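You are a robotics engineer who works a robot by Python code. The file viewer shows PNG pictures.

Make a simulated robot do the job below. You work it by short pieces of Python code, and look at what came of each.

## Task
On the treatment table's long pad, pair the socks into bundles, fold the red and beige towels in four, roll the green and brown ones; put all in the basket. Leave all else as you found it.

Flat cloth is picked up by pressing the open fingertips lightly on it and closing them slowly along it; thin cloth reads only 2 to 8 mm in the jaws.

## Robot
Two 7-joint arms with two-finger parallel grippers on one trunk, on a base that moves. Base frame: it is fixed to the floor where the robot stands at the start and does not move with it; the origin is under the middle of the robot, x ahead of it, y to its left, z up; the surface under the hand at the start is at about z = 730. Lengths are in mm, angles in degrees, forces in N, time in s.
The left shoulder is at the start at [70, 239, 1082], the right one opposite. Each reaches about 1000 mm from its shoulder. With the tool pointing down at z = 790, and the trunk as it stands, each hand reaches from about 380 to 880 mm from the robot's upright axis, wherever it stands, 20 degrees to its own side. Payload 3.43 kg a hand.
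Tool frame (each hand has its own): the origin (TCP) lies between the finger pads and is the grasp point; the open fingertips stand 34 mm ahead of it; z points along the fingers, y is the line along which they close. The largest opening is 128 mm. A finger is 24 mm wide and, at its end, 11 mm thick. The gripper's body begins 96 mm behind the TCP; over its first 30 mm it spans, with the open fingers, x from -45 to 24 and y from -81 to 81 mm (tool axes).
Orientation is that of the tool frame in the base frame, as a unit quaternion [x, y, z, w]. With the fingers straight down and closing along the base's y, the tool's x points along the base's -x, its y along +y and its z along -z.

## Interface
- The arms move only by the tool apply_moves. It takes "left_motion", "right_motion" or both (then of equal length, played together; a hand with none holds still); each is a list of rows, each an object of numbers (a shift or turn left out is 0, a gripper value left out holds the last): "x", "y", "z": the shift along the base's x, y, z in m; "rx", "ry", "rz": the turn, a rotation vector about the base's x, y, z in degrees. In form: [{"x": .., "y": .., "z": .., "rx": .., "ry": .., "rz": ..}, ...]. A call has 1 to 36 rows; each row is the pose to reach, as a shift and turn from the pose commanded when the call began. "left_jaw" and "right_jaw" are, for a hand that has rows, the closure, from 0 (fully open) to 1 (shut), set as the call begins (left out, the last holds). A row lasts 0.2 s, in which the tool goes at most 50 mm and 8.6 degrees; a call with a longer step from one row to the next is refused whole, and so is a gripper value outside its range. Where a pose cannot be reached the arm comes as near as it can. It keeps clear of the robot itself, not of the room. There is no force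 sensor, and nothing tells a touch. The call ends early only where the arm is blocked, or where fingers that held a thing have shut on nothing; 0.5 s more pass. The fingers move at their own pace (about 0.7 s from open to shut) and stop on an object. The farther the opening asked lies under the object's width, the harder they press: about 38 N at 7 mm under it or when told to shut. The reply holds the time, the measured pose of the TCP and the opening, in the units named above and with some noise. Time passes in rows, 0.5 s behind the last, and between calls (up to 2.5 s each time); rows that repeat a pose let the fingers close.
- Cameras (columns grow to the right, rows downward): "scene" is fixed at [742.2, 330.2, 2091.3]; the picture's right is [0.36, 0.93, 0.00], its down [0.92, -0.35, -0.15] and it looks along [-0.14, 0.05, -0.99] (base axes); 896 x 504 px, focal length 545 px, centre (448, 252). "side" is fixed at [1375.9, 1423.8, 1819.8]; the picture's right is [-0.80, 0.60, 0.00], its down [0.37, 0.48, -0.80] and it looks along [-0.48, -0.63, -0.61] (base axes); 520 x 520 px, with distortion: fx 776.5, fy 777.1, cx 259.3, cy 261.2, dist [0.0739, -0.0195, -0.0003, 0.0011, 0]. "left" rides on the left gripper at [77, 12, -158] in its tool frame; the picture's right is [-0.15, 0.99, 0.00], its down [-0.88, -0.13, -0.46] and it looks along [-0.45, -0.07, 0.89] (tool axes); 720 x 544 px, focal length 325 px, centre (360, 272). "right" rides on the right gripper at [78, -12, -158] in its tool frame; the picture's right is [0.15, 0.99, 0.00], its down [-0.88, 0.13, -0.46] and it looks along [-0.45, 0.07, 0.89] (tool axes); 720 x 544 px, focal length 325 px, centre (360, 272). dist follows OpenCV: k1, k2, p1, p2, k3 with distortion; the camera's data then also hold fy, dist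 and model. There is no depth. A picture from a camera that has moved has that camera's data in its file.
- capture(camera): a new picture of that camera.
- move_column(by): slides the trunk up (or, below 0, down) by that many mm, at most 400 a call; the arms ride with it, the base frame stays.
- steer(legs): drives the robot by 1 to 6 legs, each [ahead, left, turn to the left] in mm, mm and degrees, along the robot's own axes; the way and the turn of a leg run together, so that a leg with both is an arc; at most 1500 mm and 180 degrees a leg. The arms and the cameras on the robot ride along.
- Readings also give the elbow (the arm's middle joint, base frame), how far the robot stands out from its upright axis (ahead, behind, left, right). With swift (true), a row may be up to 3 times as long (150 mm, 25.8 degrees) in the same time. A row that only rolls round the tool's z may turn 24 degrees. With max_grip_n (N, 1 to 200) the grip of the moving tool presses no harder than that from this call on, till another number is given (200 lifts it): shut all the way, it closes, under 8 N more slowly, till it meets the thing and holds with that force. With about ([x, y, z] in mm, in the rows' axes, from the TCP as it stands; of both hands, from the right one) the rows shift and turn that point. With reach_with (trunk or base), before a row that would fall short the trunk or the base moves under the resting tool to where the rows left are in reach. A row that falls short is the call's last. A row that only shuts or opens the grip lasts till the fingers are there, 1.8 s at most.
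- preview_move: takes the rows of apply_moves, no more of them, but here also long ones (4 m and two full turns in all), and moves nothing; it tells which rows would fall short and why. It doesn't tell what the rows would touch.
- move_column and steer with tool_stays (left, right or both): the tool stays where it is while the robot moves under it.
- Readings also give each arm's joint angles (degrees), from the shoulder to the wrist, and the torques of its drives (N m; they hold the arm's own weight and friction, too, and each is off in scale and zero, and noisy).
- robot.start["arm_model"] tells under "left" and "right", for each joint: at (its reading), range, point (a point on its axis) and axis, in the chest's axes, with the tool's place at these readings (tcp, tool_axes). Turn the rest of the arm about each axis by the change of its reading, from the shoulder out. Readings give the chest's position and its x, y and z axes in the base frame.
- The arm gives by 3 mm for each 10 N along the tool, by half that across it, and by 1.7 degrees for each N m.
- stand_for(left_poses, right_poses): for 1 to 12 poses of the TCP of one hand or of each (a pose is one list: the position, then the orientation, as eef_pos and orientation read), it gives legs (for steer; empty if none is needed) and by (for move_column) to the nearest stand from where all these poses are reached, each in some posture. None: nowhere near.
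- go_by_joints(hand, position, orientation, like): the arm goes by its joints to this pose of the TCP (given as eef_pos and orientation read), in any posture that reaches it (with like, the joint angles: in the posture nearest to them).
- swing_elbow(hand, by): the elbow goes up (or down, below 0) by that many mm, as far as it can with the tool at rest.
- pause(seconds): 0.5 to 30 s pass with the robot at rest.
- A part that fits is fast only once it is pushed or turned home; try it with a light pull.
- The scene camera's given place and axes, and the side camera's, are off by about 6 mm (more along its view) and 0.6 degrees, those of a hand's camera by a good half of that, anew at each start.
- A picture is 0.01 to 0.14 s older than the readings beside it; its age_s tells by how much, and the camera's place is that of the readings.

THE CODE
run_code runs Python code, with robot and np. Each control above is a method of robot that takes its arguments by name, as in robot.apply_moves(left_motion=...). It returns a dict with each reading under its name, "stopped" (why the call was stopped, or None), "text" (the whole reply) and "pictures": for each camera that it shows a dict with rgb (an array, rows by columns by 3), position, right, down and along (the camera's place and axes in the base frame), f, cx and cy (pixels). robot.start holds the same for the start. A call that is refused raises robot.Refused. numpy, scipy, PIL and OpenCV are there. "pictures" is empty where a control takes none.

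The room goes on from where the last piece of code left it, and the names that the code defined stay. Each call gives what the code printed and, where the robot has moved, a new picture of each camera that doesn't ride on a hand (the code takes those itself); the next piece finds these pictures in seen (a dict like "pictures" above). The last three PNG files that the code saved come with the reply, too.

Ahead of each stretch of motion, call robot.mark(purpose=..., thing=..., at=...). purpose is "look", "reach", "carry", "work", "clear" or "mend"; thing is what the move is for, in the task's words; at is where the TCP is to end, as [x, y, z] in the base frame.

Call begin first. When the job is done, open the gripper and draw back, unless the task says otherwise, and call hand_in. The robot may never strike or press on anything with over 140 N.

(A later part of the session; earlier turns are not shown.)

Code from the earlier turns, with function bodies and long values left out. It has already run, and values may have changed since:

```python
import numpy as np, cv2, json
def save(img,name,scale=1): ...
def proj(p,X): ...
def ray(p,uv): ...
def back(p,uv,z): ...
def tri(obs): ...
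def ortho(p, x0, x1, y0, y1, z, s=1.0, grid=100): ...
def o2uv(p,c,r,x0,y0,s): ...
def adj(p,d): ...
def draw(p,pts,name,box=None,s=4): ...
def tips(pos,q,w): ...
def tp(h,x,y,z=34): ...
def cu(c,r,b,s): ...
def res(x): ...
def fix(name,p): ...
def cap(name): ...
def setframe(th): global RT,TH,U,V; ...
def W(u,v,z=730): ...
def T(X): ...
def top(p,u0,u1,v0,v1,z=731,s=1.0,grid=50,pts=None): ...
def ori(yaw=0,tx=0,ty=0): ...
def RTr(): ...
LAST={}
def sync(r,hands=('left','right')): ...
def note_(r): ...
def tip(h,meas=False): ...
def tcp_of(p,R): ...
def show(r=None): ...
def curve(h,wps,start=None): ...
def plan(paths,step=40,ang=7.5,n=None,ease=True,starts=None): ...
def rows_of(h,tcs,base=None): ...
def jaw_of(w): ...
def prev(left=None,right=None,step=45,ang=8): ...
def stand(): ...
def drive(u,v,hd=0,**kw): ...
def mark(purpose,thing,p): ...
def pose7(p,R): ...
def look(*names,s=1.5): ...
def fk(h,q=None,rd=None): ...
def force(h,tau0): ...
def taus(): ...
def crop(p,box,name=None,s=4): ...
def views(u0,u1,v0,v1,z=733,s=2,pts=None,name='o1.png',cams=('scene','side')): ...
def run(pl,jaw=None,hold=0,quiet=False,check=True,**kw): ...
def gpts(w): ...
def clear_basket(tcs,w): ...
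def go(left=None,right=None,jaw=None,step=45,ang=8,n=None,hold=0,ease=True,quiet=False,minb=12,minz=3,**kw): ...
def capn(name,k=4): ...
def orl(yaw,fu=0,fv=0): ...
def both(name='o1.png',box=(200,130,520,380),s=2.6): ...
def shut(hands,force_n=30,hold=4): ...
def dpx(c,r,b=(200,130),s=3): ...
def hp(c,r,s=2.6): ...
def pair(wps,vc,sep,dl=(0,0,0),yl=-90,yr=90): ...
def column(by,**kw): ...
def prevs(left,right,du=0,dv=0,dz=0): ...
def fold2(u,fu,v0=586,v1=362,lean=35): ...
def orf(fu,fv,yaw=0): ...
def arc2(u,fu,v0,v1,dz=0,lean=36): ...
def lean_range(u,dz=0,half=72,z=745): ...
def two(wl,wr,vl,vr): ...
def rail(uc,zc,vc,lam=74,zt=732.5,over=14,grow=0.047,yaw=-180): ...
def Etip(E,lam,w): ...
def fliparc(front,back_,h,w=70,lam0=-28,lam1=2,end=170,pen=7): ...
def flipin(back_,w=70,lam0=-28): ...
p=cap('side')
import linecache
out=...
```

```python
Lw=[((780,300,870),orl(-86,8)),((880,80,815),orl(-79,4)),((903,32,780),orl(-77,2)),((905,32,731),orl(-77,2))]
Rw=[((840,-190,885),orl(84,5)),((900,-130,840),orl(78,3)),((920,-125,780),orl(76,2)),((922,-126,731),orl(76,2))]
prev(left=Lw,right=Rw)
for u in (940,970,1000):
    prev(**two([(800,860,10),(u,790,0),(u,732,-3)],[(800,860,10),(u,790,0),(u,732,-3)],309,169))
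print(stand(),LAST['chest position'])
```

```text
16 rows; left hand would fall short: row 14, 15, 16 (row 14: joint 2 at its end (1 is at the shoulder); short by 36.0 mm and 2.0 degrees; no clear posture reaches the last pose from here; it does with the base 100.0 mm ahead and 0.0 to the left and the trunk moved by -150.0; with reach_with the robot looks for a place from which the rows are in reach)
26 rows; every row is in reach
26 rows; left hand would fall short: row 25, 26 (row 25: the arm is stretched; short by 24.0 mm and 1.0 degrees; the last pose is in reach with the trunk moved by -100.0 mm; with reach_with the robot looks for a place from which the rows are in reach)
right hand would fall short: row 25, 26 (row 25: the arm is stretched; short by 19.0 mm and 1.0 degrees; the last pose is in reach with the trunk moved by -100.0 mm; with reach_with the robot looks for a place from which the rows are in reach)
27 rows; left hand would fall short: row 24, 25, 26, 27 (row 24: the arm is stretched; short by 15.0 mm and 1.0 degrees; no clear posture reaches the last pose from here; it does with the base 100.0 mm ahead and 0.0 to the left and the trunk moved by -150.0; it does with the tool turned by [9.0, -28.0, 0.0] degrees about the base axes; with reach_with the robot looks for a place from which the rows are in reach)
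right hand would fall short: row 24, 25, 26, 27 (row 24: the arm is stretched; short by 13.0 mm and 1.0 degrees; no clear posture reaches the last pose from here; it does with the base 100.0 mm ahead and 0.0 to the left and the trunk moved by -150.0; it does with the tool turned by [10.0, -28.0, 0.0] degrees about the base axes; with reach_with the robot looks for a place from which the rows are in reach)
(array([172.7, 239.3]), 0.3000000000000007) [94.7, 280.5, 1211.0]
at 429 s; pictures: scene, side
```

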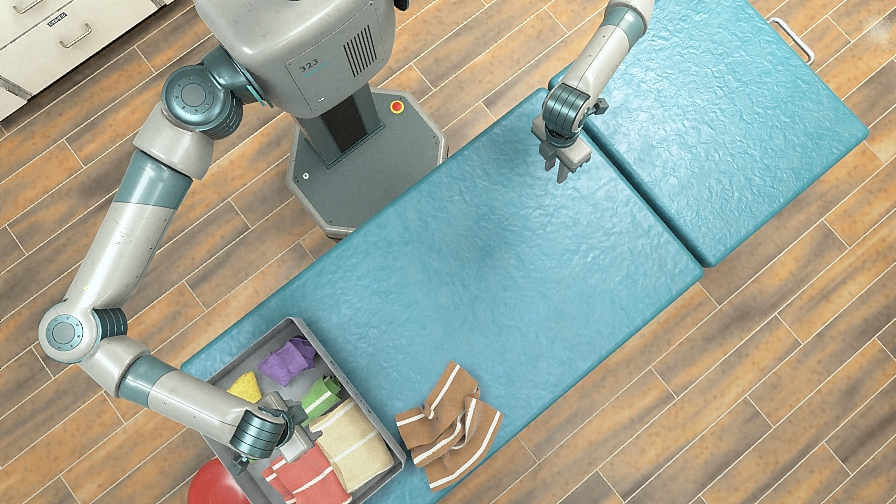

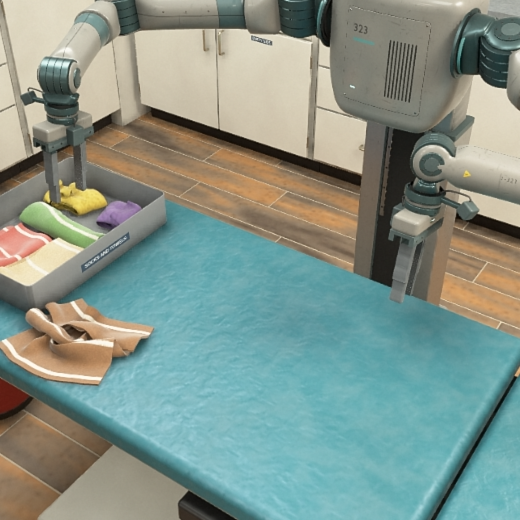

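```python
mark('reach','brown towel corners',(913,-47,731))
drive(172.7,50,tool_stays='right')
Lw=[((790,200,865),orl(-84,8)),((885,58,812),orl(-79,4)),((903,33,778),orl(-77,2))]
Rw=[((840,-190,880),orl(84,5)),((905,-130,830),orl(78,3)),((920,-125,778),orl(76,2))]
prev(left=Lw+[((905,32,731),orl(-77,2))],right=Rw+[((922,-126,731),orl(76,2))])
```

```text
stand (array([171.9,  50. ]), -0.5) None
left tip [692.1 305.3 900.7] cmd [692.1 305.3 900.7] w 29.6 j [69, 55, -72, 130, 70, -94, -19]
right tip [ 773.2 -272.1  890.1] cmd [ 773.2 -272.1  890.1] w 65.5 j [79, 54, -83, 108, 78, -87, -36]
12 rows; every row is in reach
at 433 s; pictures: scene, side
```

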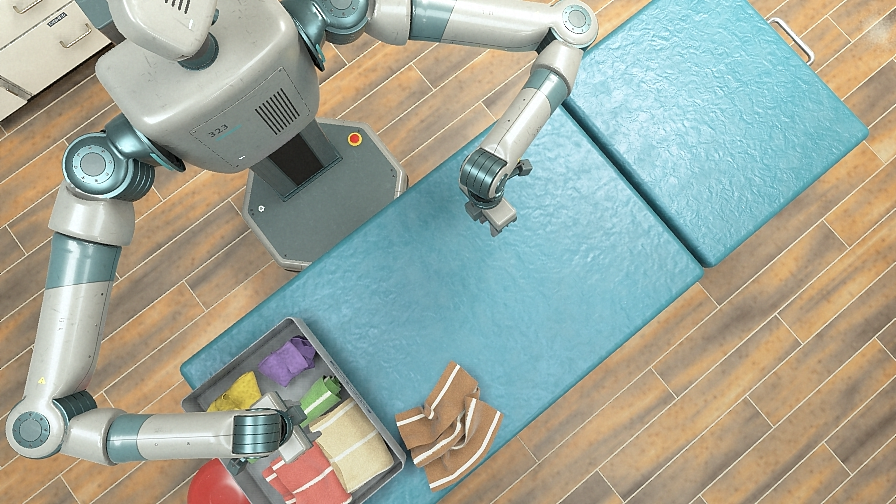

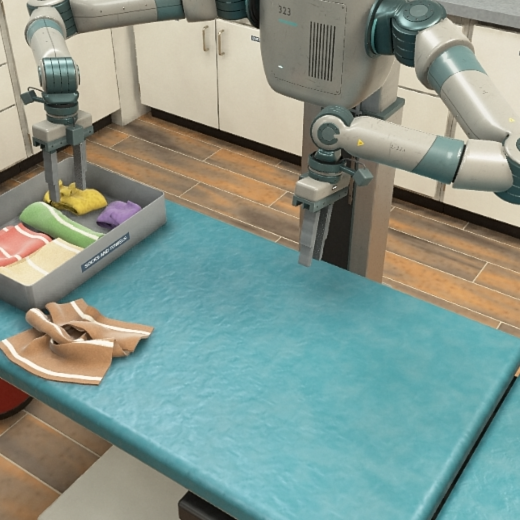

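```python
go(left=Lw,right=Rw,jaw={'left':34,'right':34},max_grip_n=30)
pp={h:cap(h) for h in('left','right')}
save(np.hstack([top(pp['right'],850,1010,-200,-40,733,5,25,pts=[(922,-126)]),top(pp['left'],850,1010,-50,110,733,5,25,pts=[(905,32)])]),'o1.png')
both('o2.png',box=(140,40,580,380),s=2.1)
```

```text
left tip [902.6  32.5 777.7] cmd [903.  33. 778.] w 33.5 j [70, 3, -76, 56, 64, -87, -26]
right tip [ 920.  -125.8  777.7] cmd [ 920. -125.  778.] w 33.5 j [74, 22, -84, 64, 75, -81, -34]
at 436 s; pictures: scene, side, o1.png, o2.png
```

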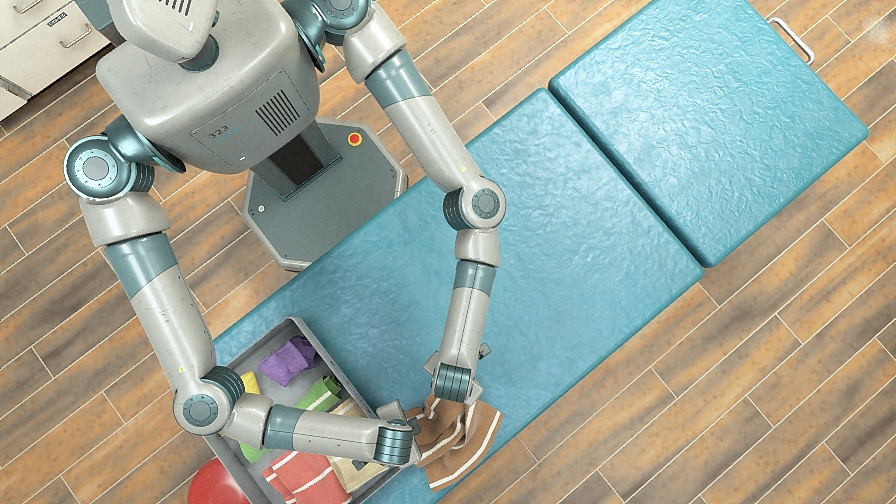

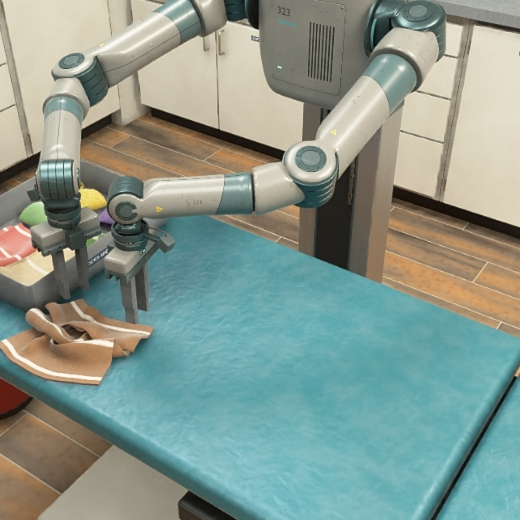

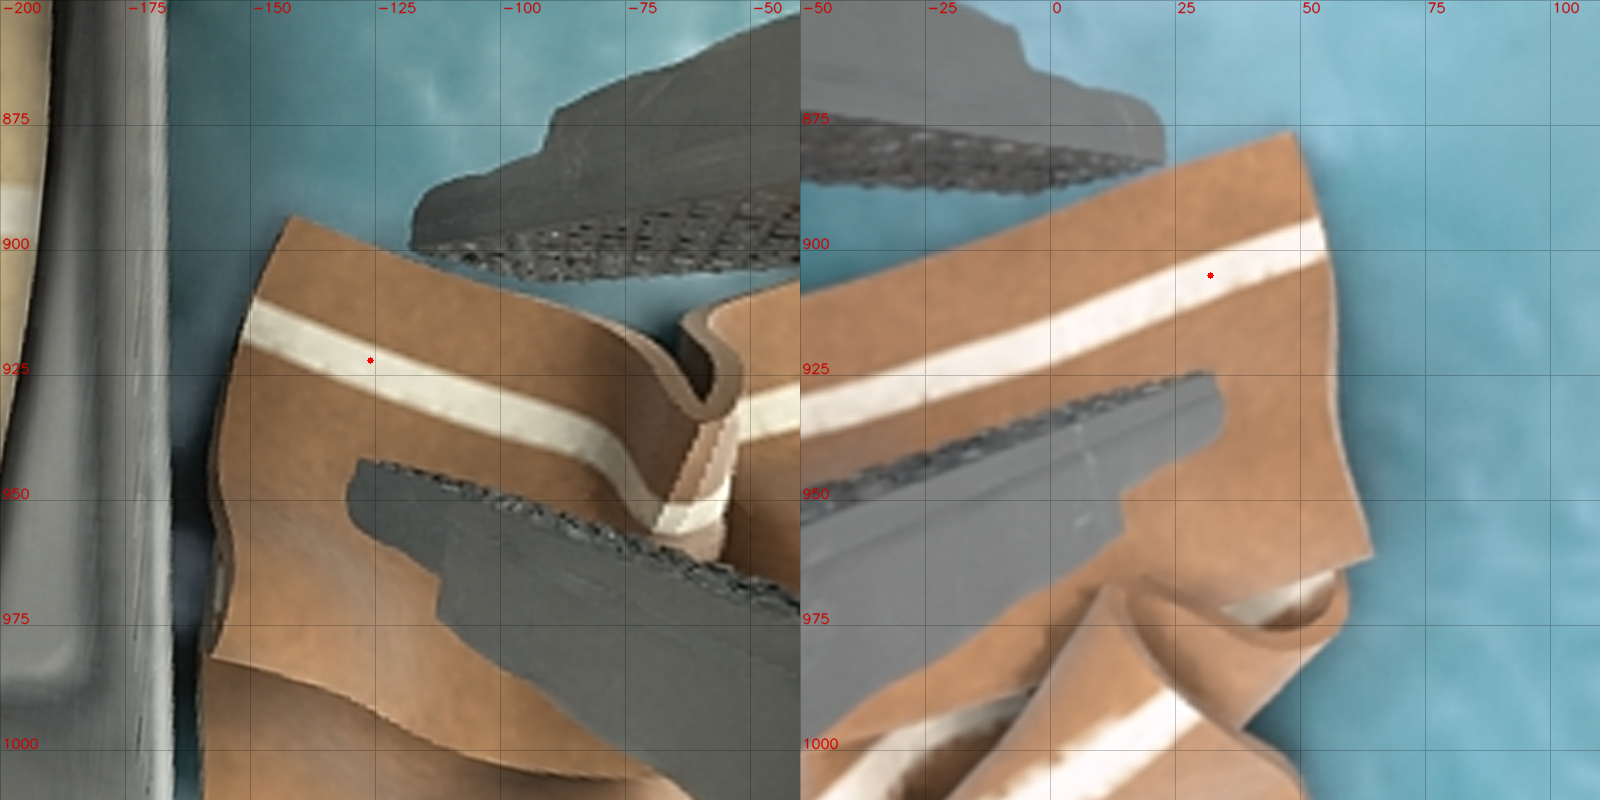

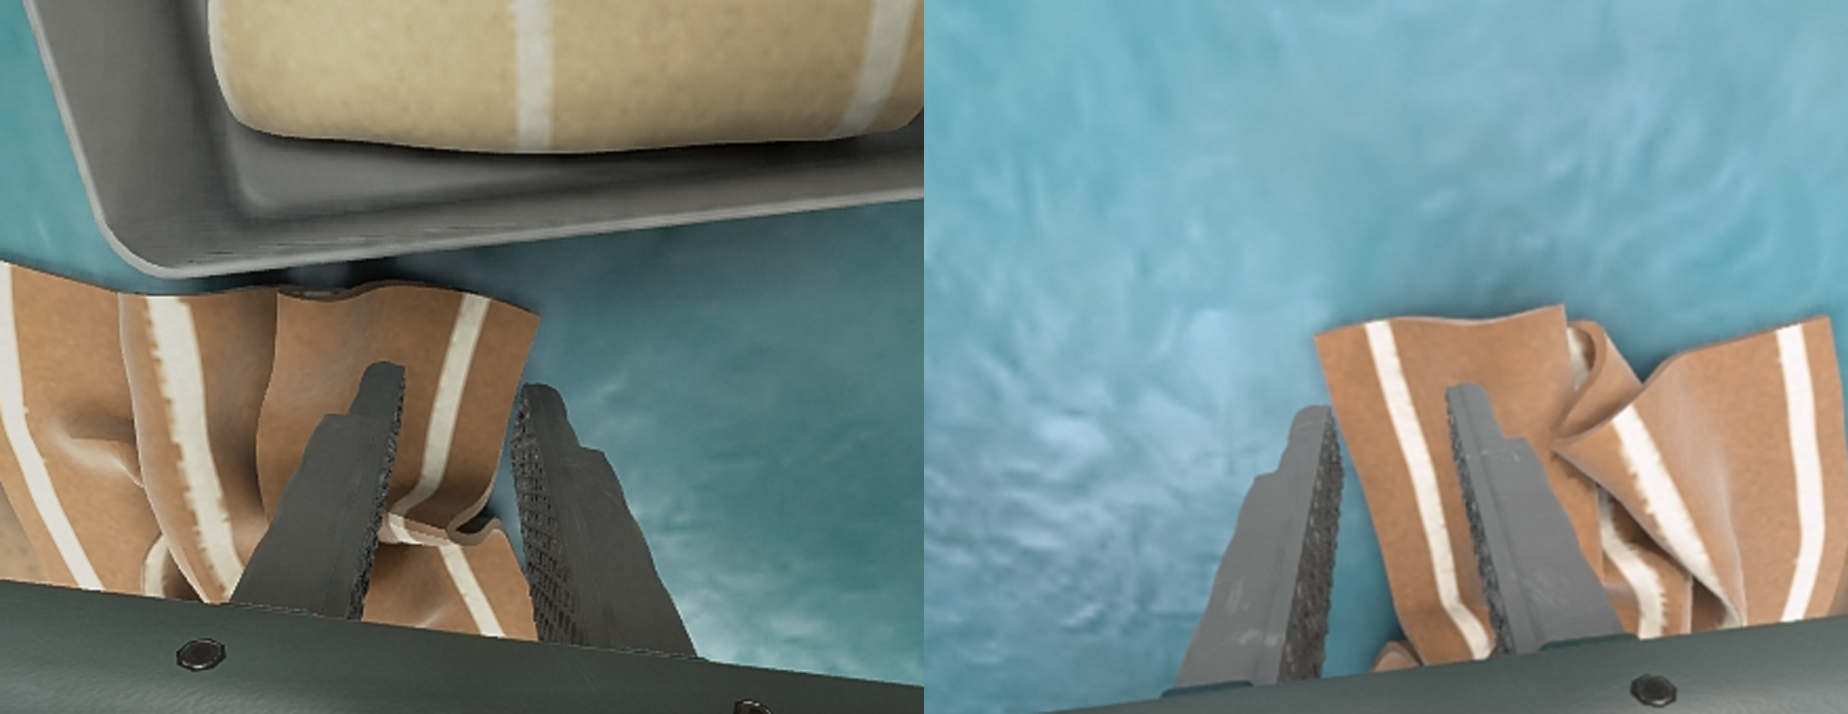

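```python
S=[cap('side') for _ in range(6)]
m=dict(S[0]); m['rgb']=np.mean([s['rgb'] for s in S],0).astype(np.uint8)
save(crop(m,(0,280,170,395),s=10),'s.png')
save(np.hstack([crop(cap('right'),(230,150,420,300),s=5),crop(cap('left'),(310,160,500,310),s=5)]),'o2.png')
```

```text
at 436 s; pictures: s.png, o2.png
```

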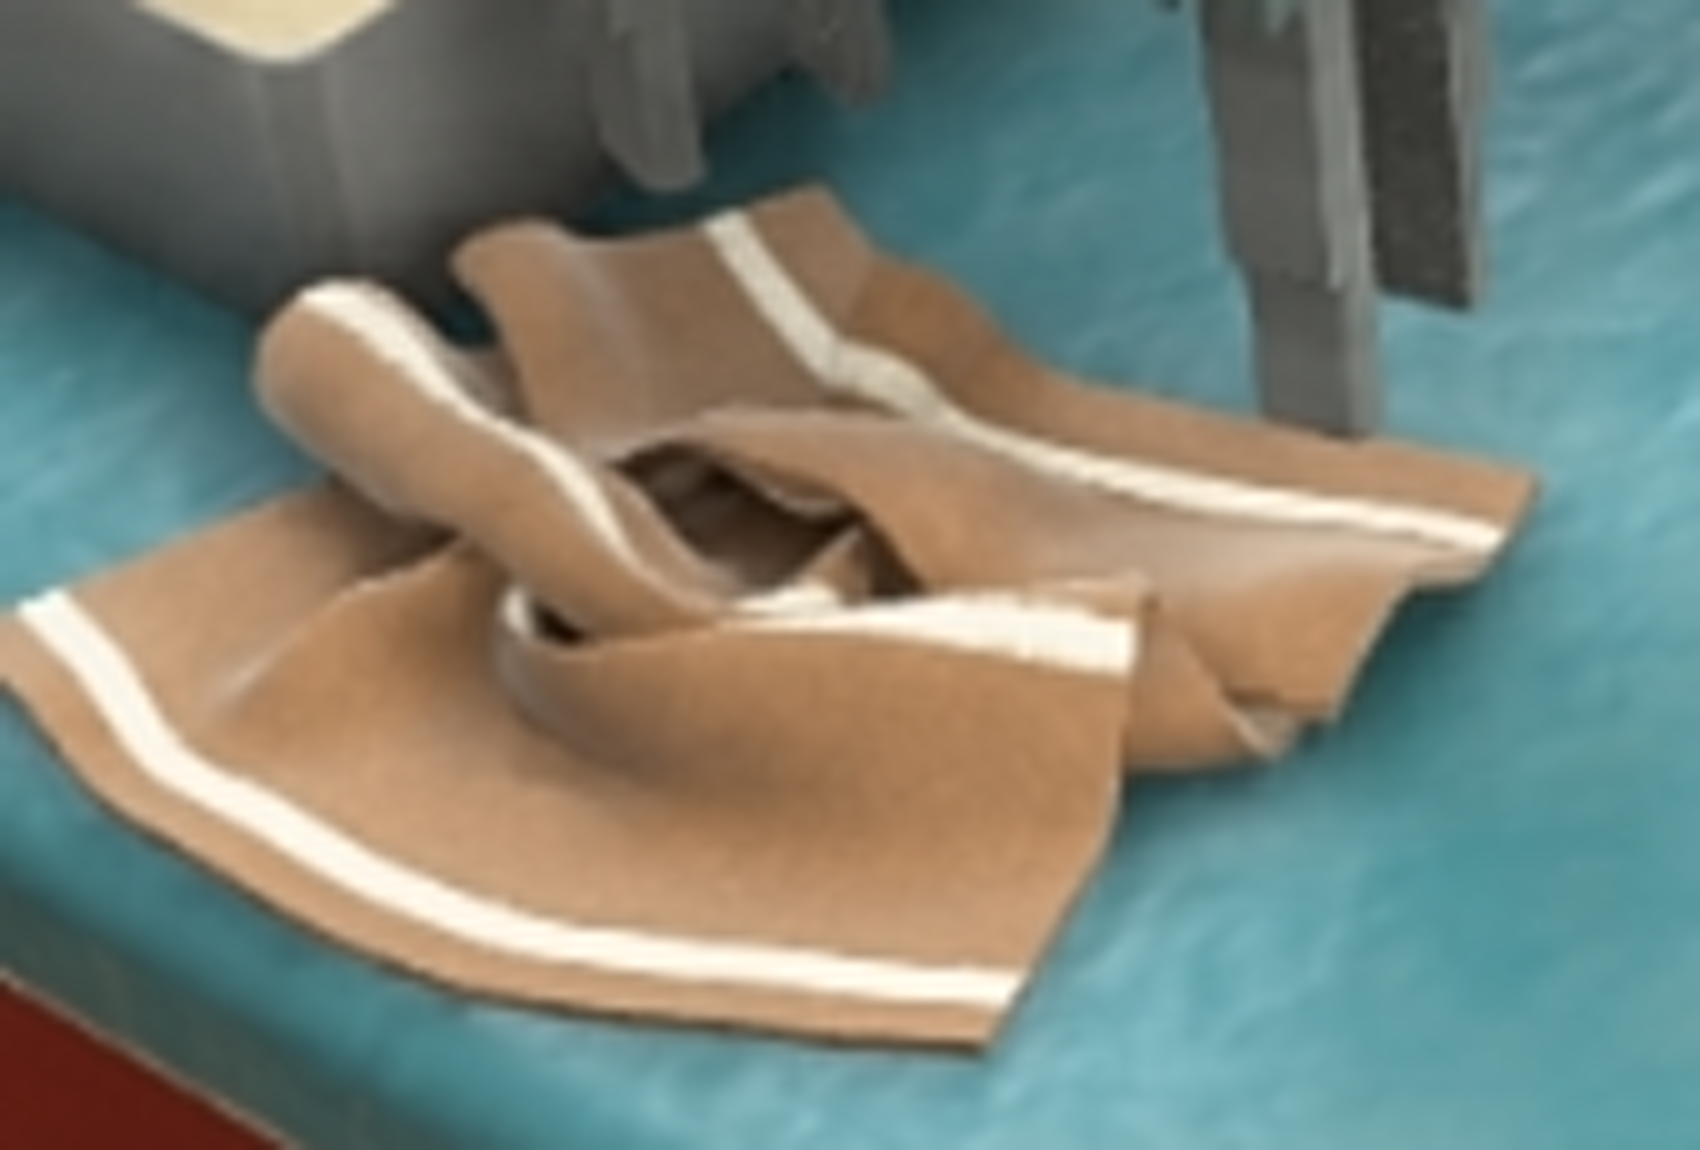

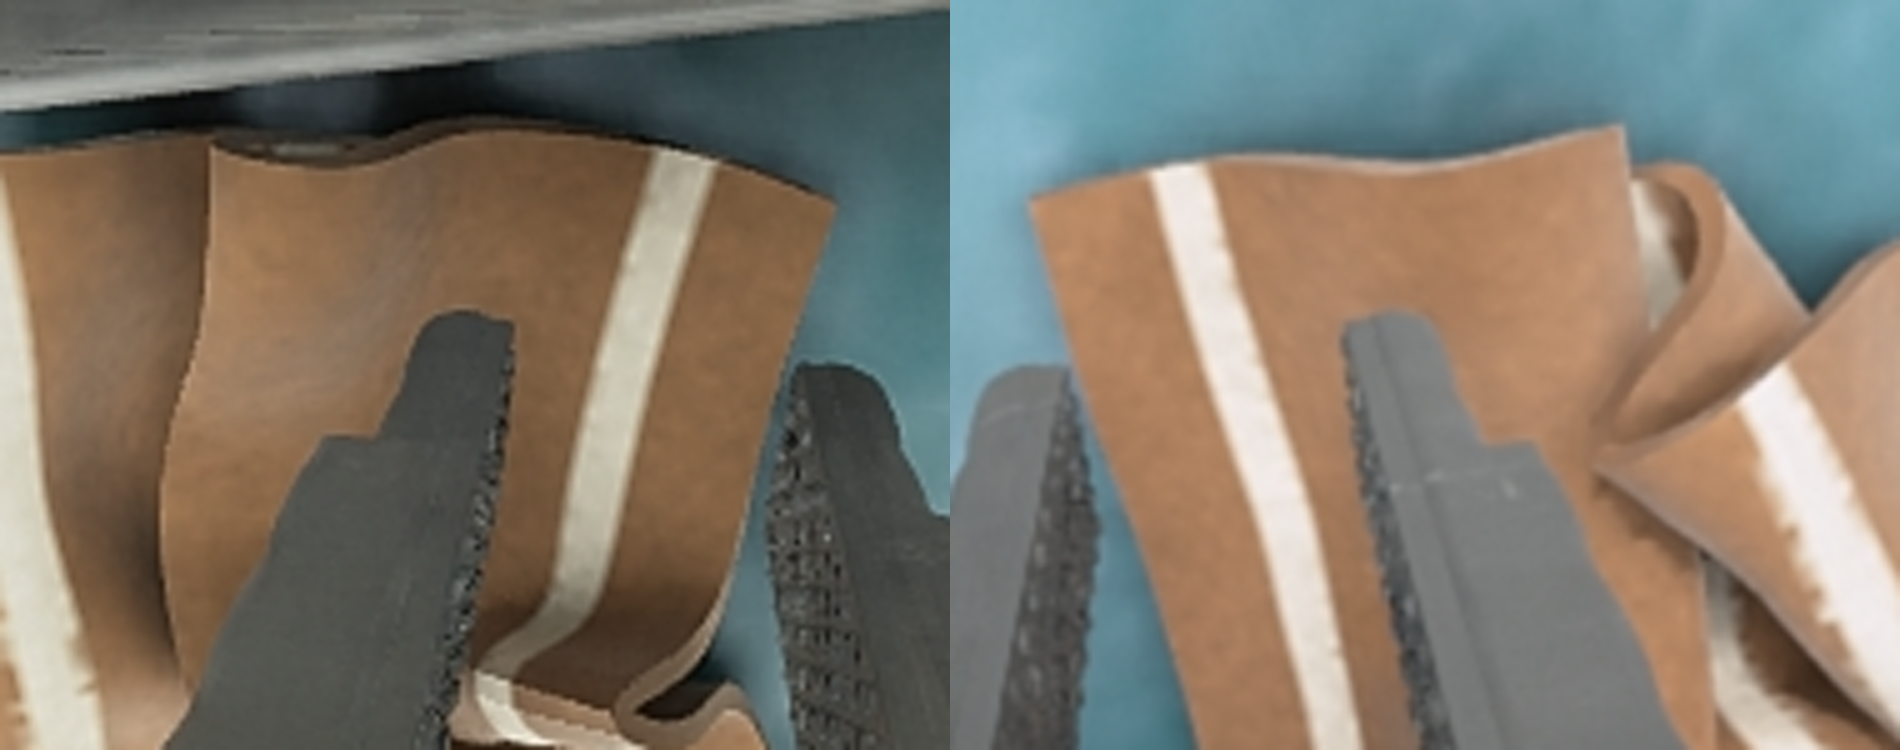

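```python
oL=orl(-75,1.5); oR=orl(73,1.5)
go(left=[((901.6,30.1,746),oL)],right=[((919.5,-124.4,746),oR)],step=18,quiet=True)
t0=taus()
go(left=[((901.6,30.1,730.7),None)],right=[((919.5,-124.4,730.7),None)],n=2)
for h in t0: print(h,force(h,t0[h])[0])
both('o2.png')
```

```text
left tip [902.1  30.7 735.8] cmd [901.6  30.1 730.7] w 33.9 j [68, 1, -78, 50, 64, -83, -27]
right tip [ 919.6 -125.   733.4] cmd [ 919.5 -124.4  730.7] w 33.5 j [70, 20, -85, 59, 73, -78, -33]
left [0.2 1.2 9.2]
right [-1.4 -2.1  4.9]
at 439 s; pictures: scene, side, o2.png
```

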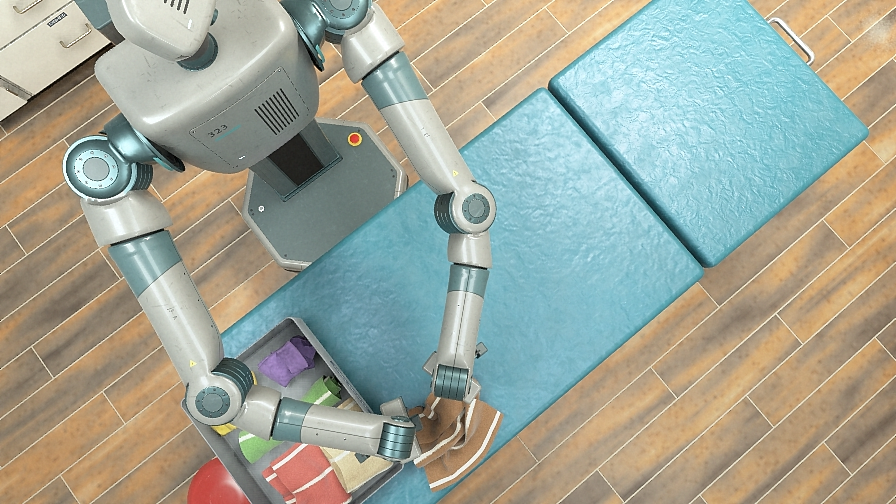

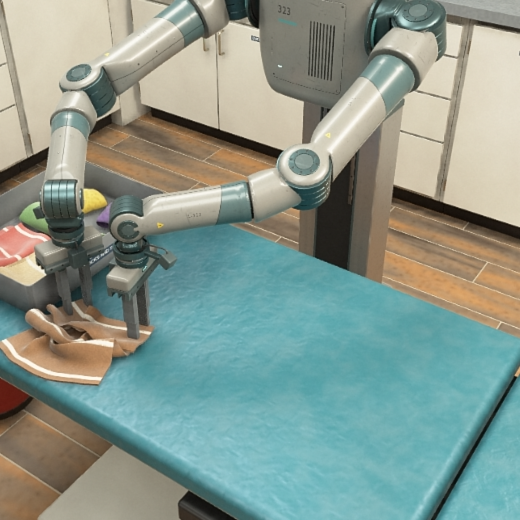

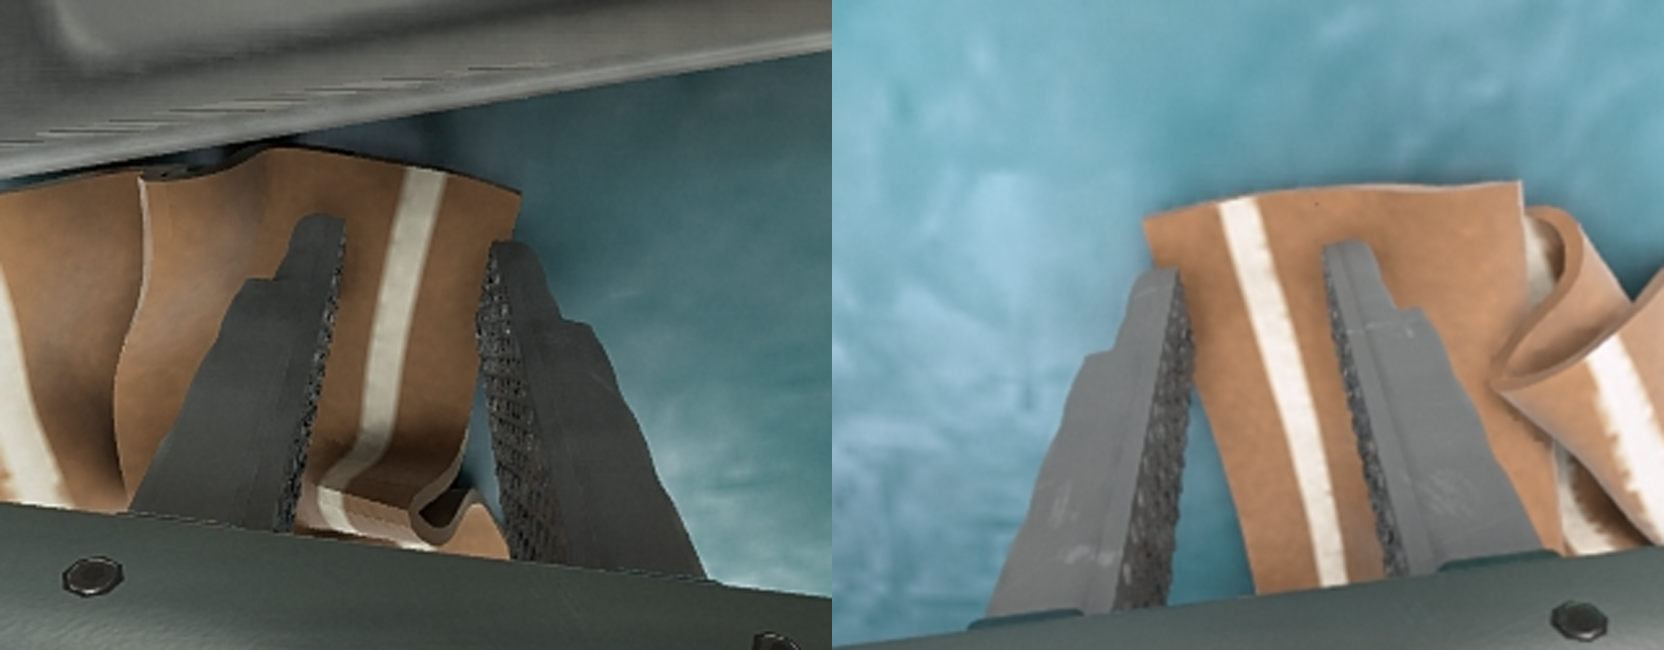

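```python
go(left=[((901.6,30.1,731.3),orl(-75,5))],right=[((919.5,-124.4,730.7),None)],n=1)
mark('work','brown towel corners',(911,-47,731))
shut(['left','right'])
both('o2.png')
```

```text
left tip [902.4  30.6 734.8] cmd [901.6  30.1 731.3] w 33.5 j [67, 3, -79, 56, 61, -82, -23]
right tip [ 919.8 -125.   733.2] cmd [ 919.5 -124.4  730.7] w 33.5 j [70, 20, -85, 59, 73, -78, -33]
left tip [902.   30.6 734.9] cmd [901.6  30.1 731.3] w 0.0 j [67, 3, -78, 56, 61, -82, -23]
right tip [ 920.1 -125.   734.1] cmd [ 919.5 -124.4  730.7] w 7.8 j [71, 19, -85, 58, 73, -78, -34]
at 445 s; pictures: scene, side, o2.png
```

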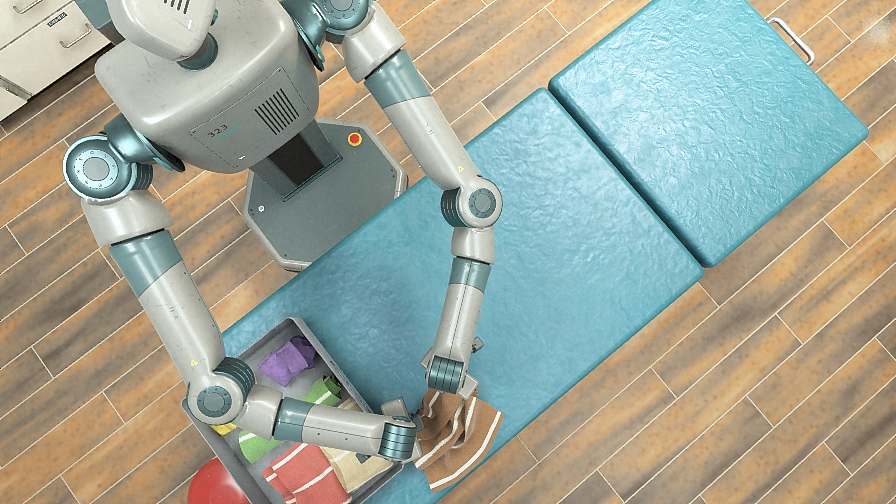

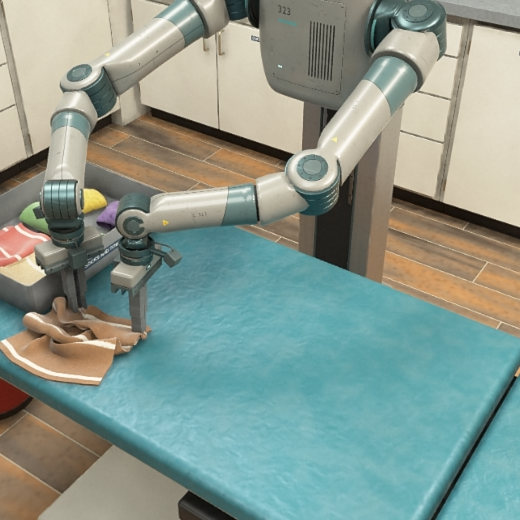

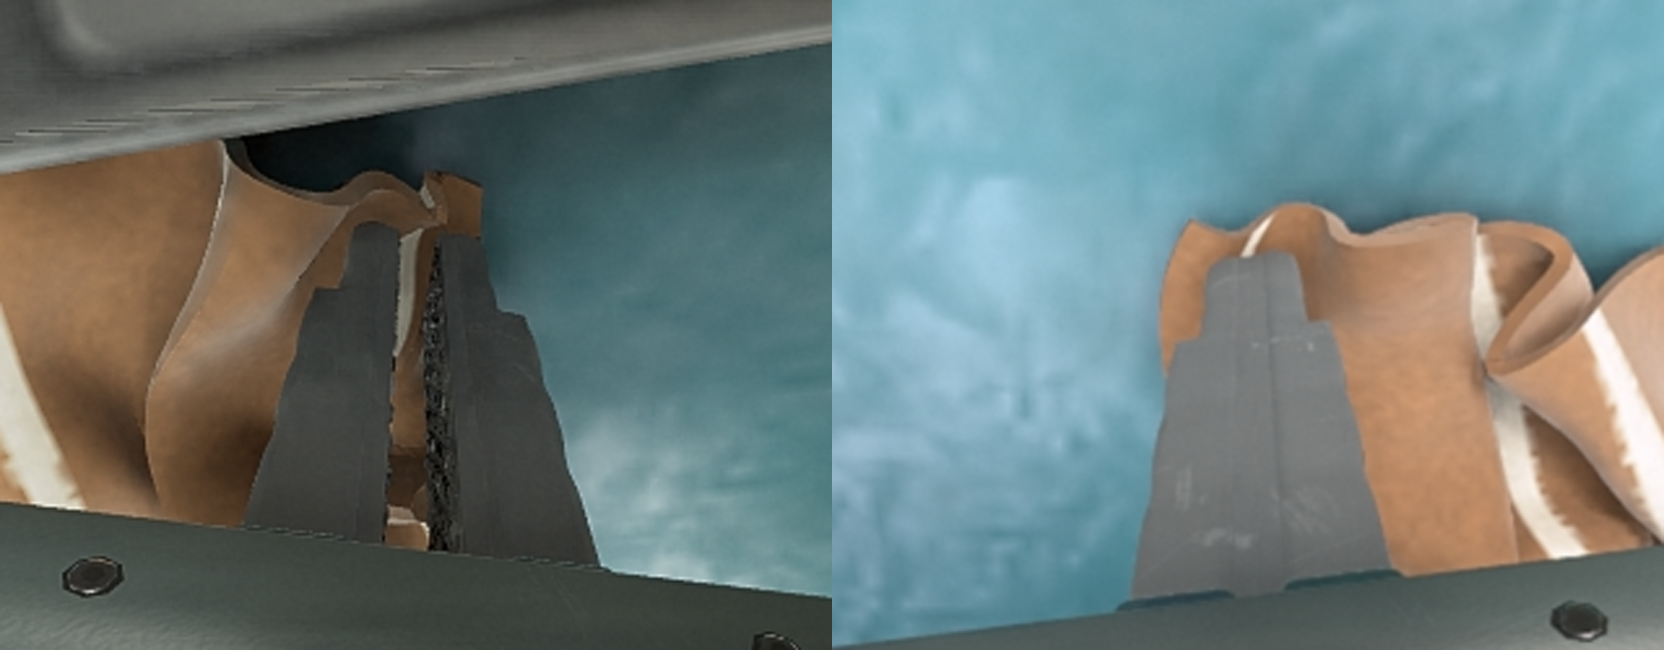

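```python
mark('mend','brown towel corner',(850,42,733))
go(left=[((893,32,732.2),orl(-77,3)),((850,42,732.2),orl(-84,0))],right=[((912,-124,738),orl(76,2)),((856,-122,745),orl(86,4))],step=16)
both('o2.png',box=(160,90,560,380),s=2.4)
save(crop(cap('side'),(20,260,220,395),s=7),'s.png')
save(top(cap('left'),800,980,-60,120,734,5,25),'o1.png')
```

```text
left tip [851.2  42.6 735.7] cmd [850.   42.  732.2] w 0.0 j [66, 8, -79, 66, 64, -87, -26]
right tip [ 856.  -123.3  744.7] cmd [ 856. -122.  745.] w 3.1 j [70, 28, -88, 81, 70, -78, -32]
at 447 s; pictures: scene, side, o2.png, s.png, o1.png
```

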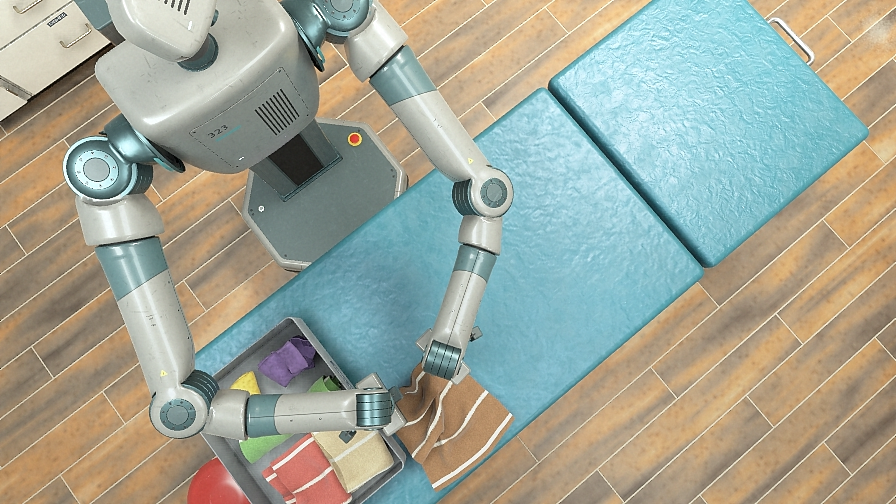

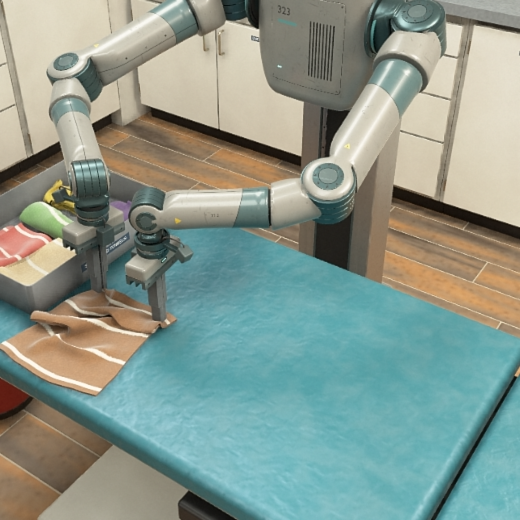

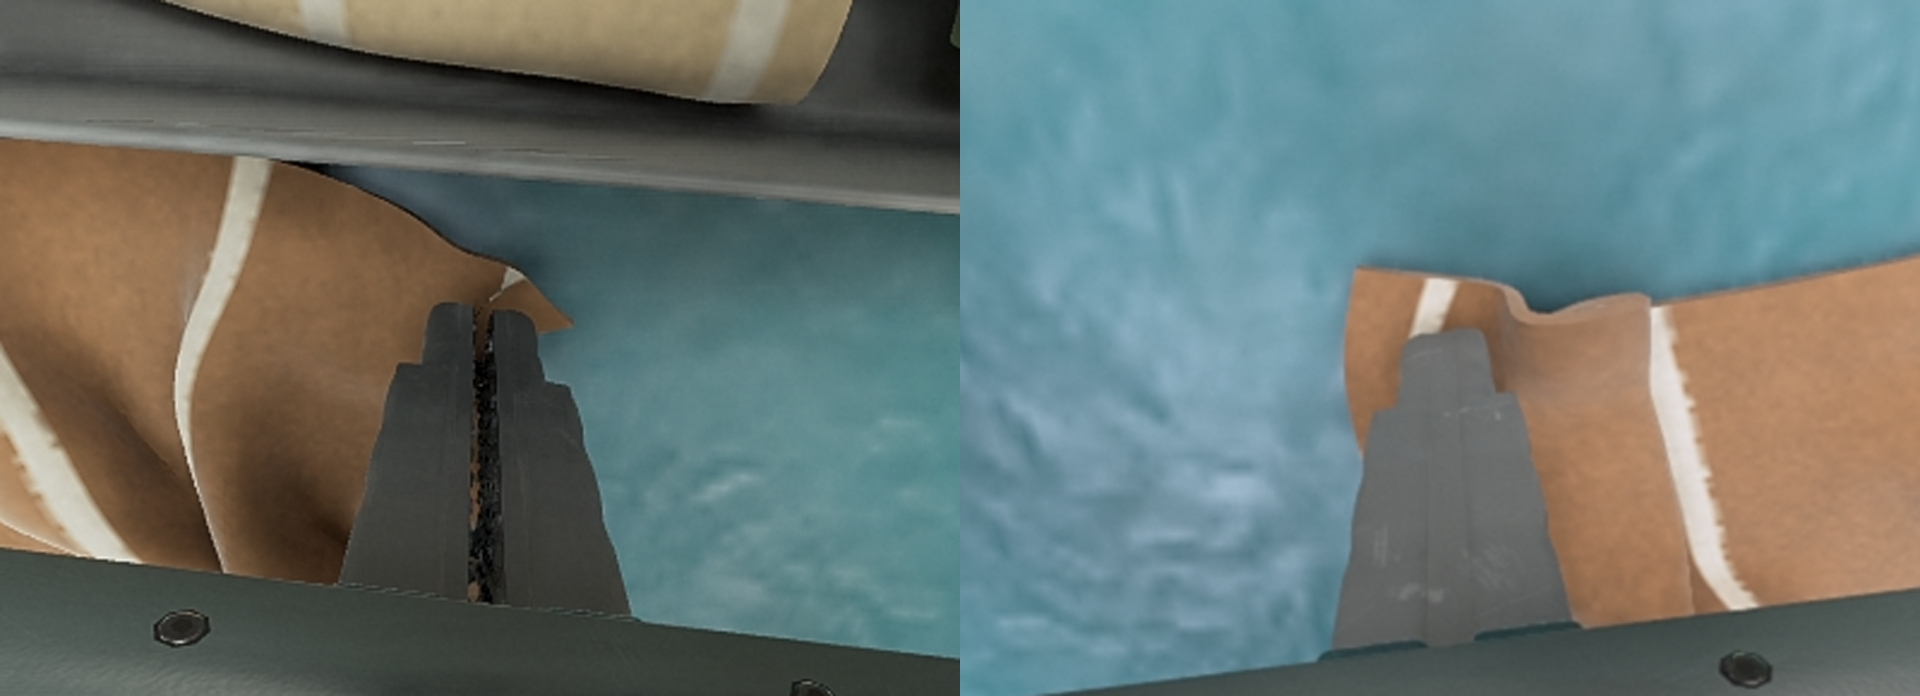

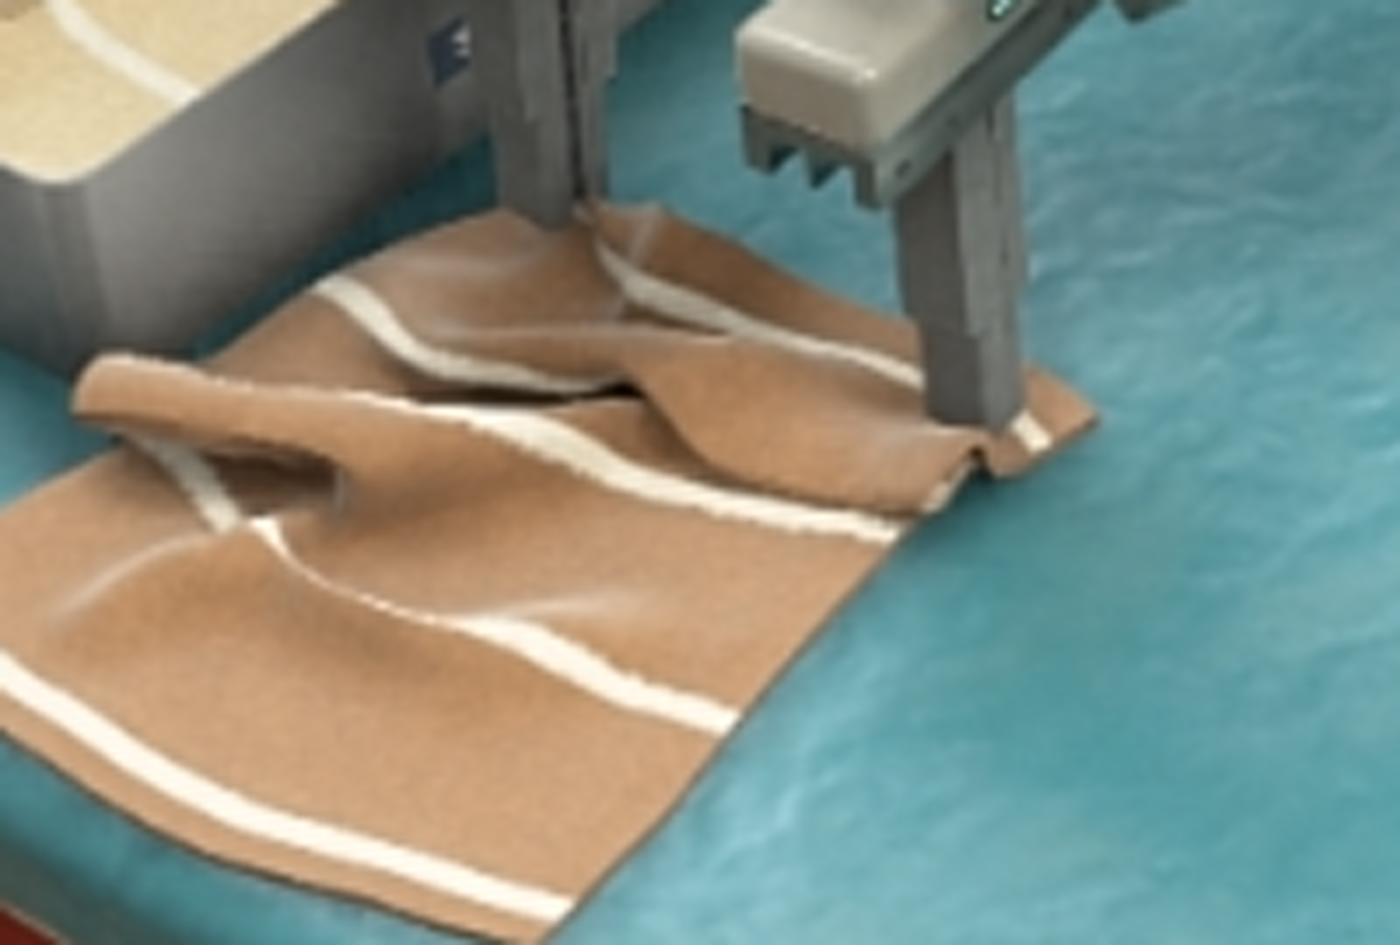

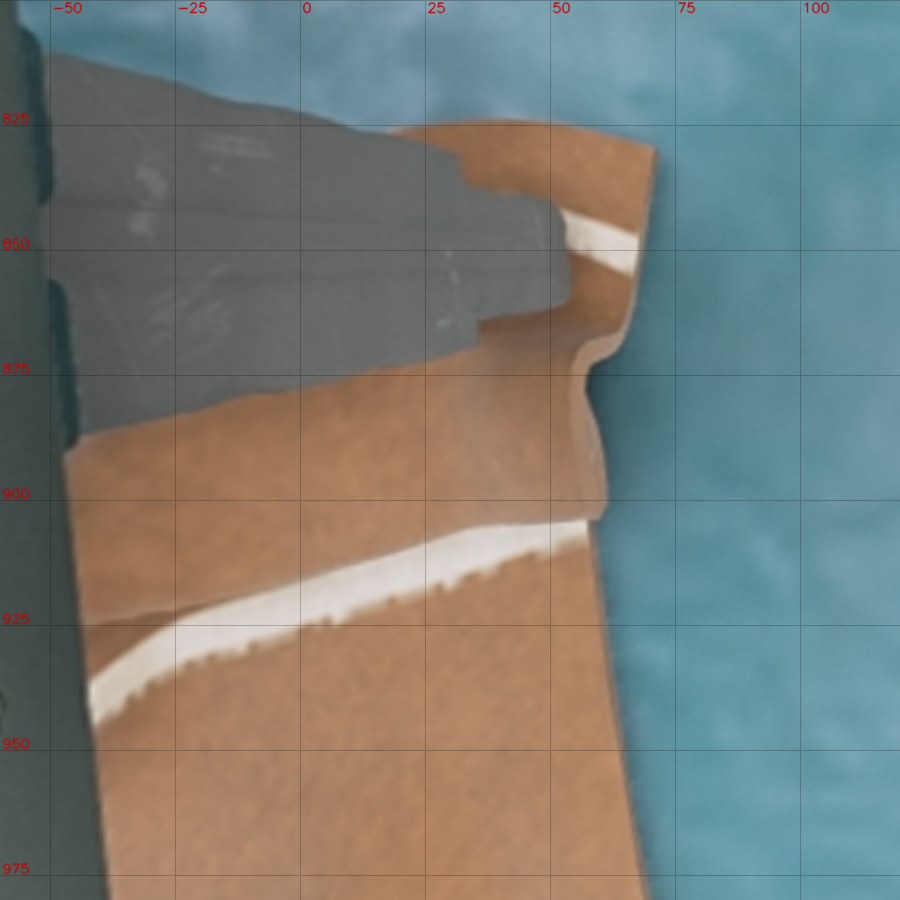

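```python
go(left=[((849,43,742),orl(-85,0)),((838,45,742),orl(-86,0)),((834,46,732.0),orl(-87,0))],n=3,quiet=True)
go(left=[((822,49,732.0),orl(-87,0)),((752,74,732.0),orl(-88,0))],right=[((846,-120,745),orl(87,4)),((765,-104,745),orl(90,4))],step=20)
both('o2.png',box=(160,90,560,380),s=2.4)
save(crop(cap('side'),(20,250,240,405),s=6),'s.png')
save(top(cap('left'),700,880,-30,150,734,5,25),'o1.png')
```

```text
left tip [752.4  75.  733.3] cmd [752.  74. 732.] w 0.0 j [62, 18, -81, 92, 63, -90, -16]
right tip [ 764.8 -104.1  745. ] cmd [ 765. -104.  745.] w 3.1 j [68, 33, -90, 101, 66, -81, -21]
at 450 s; pictures: scene, side, o2.png, s.png, o1.png
```

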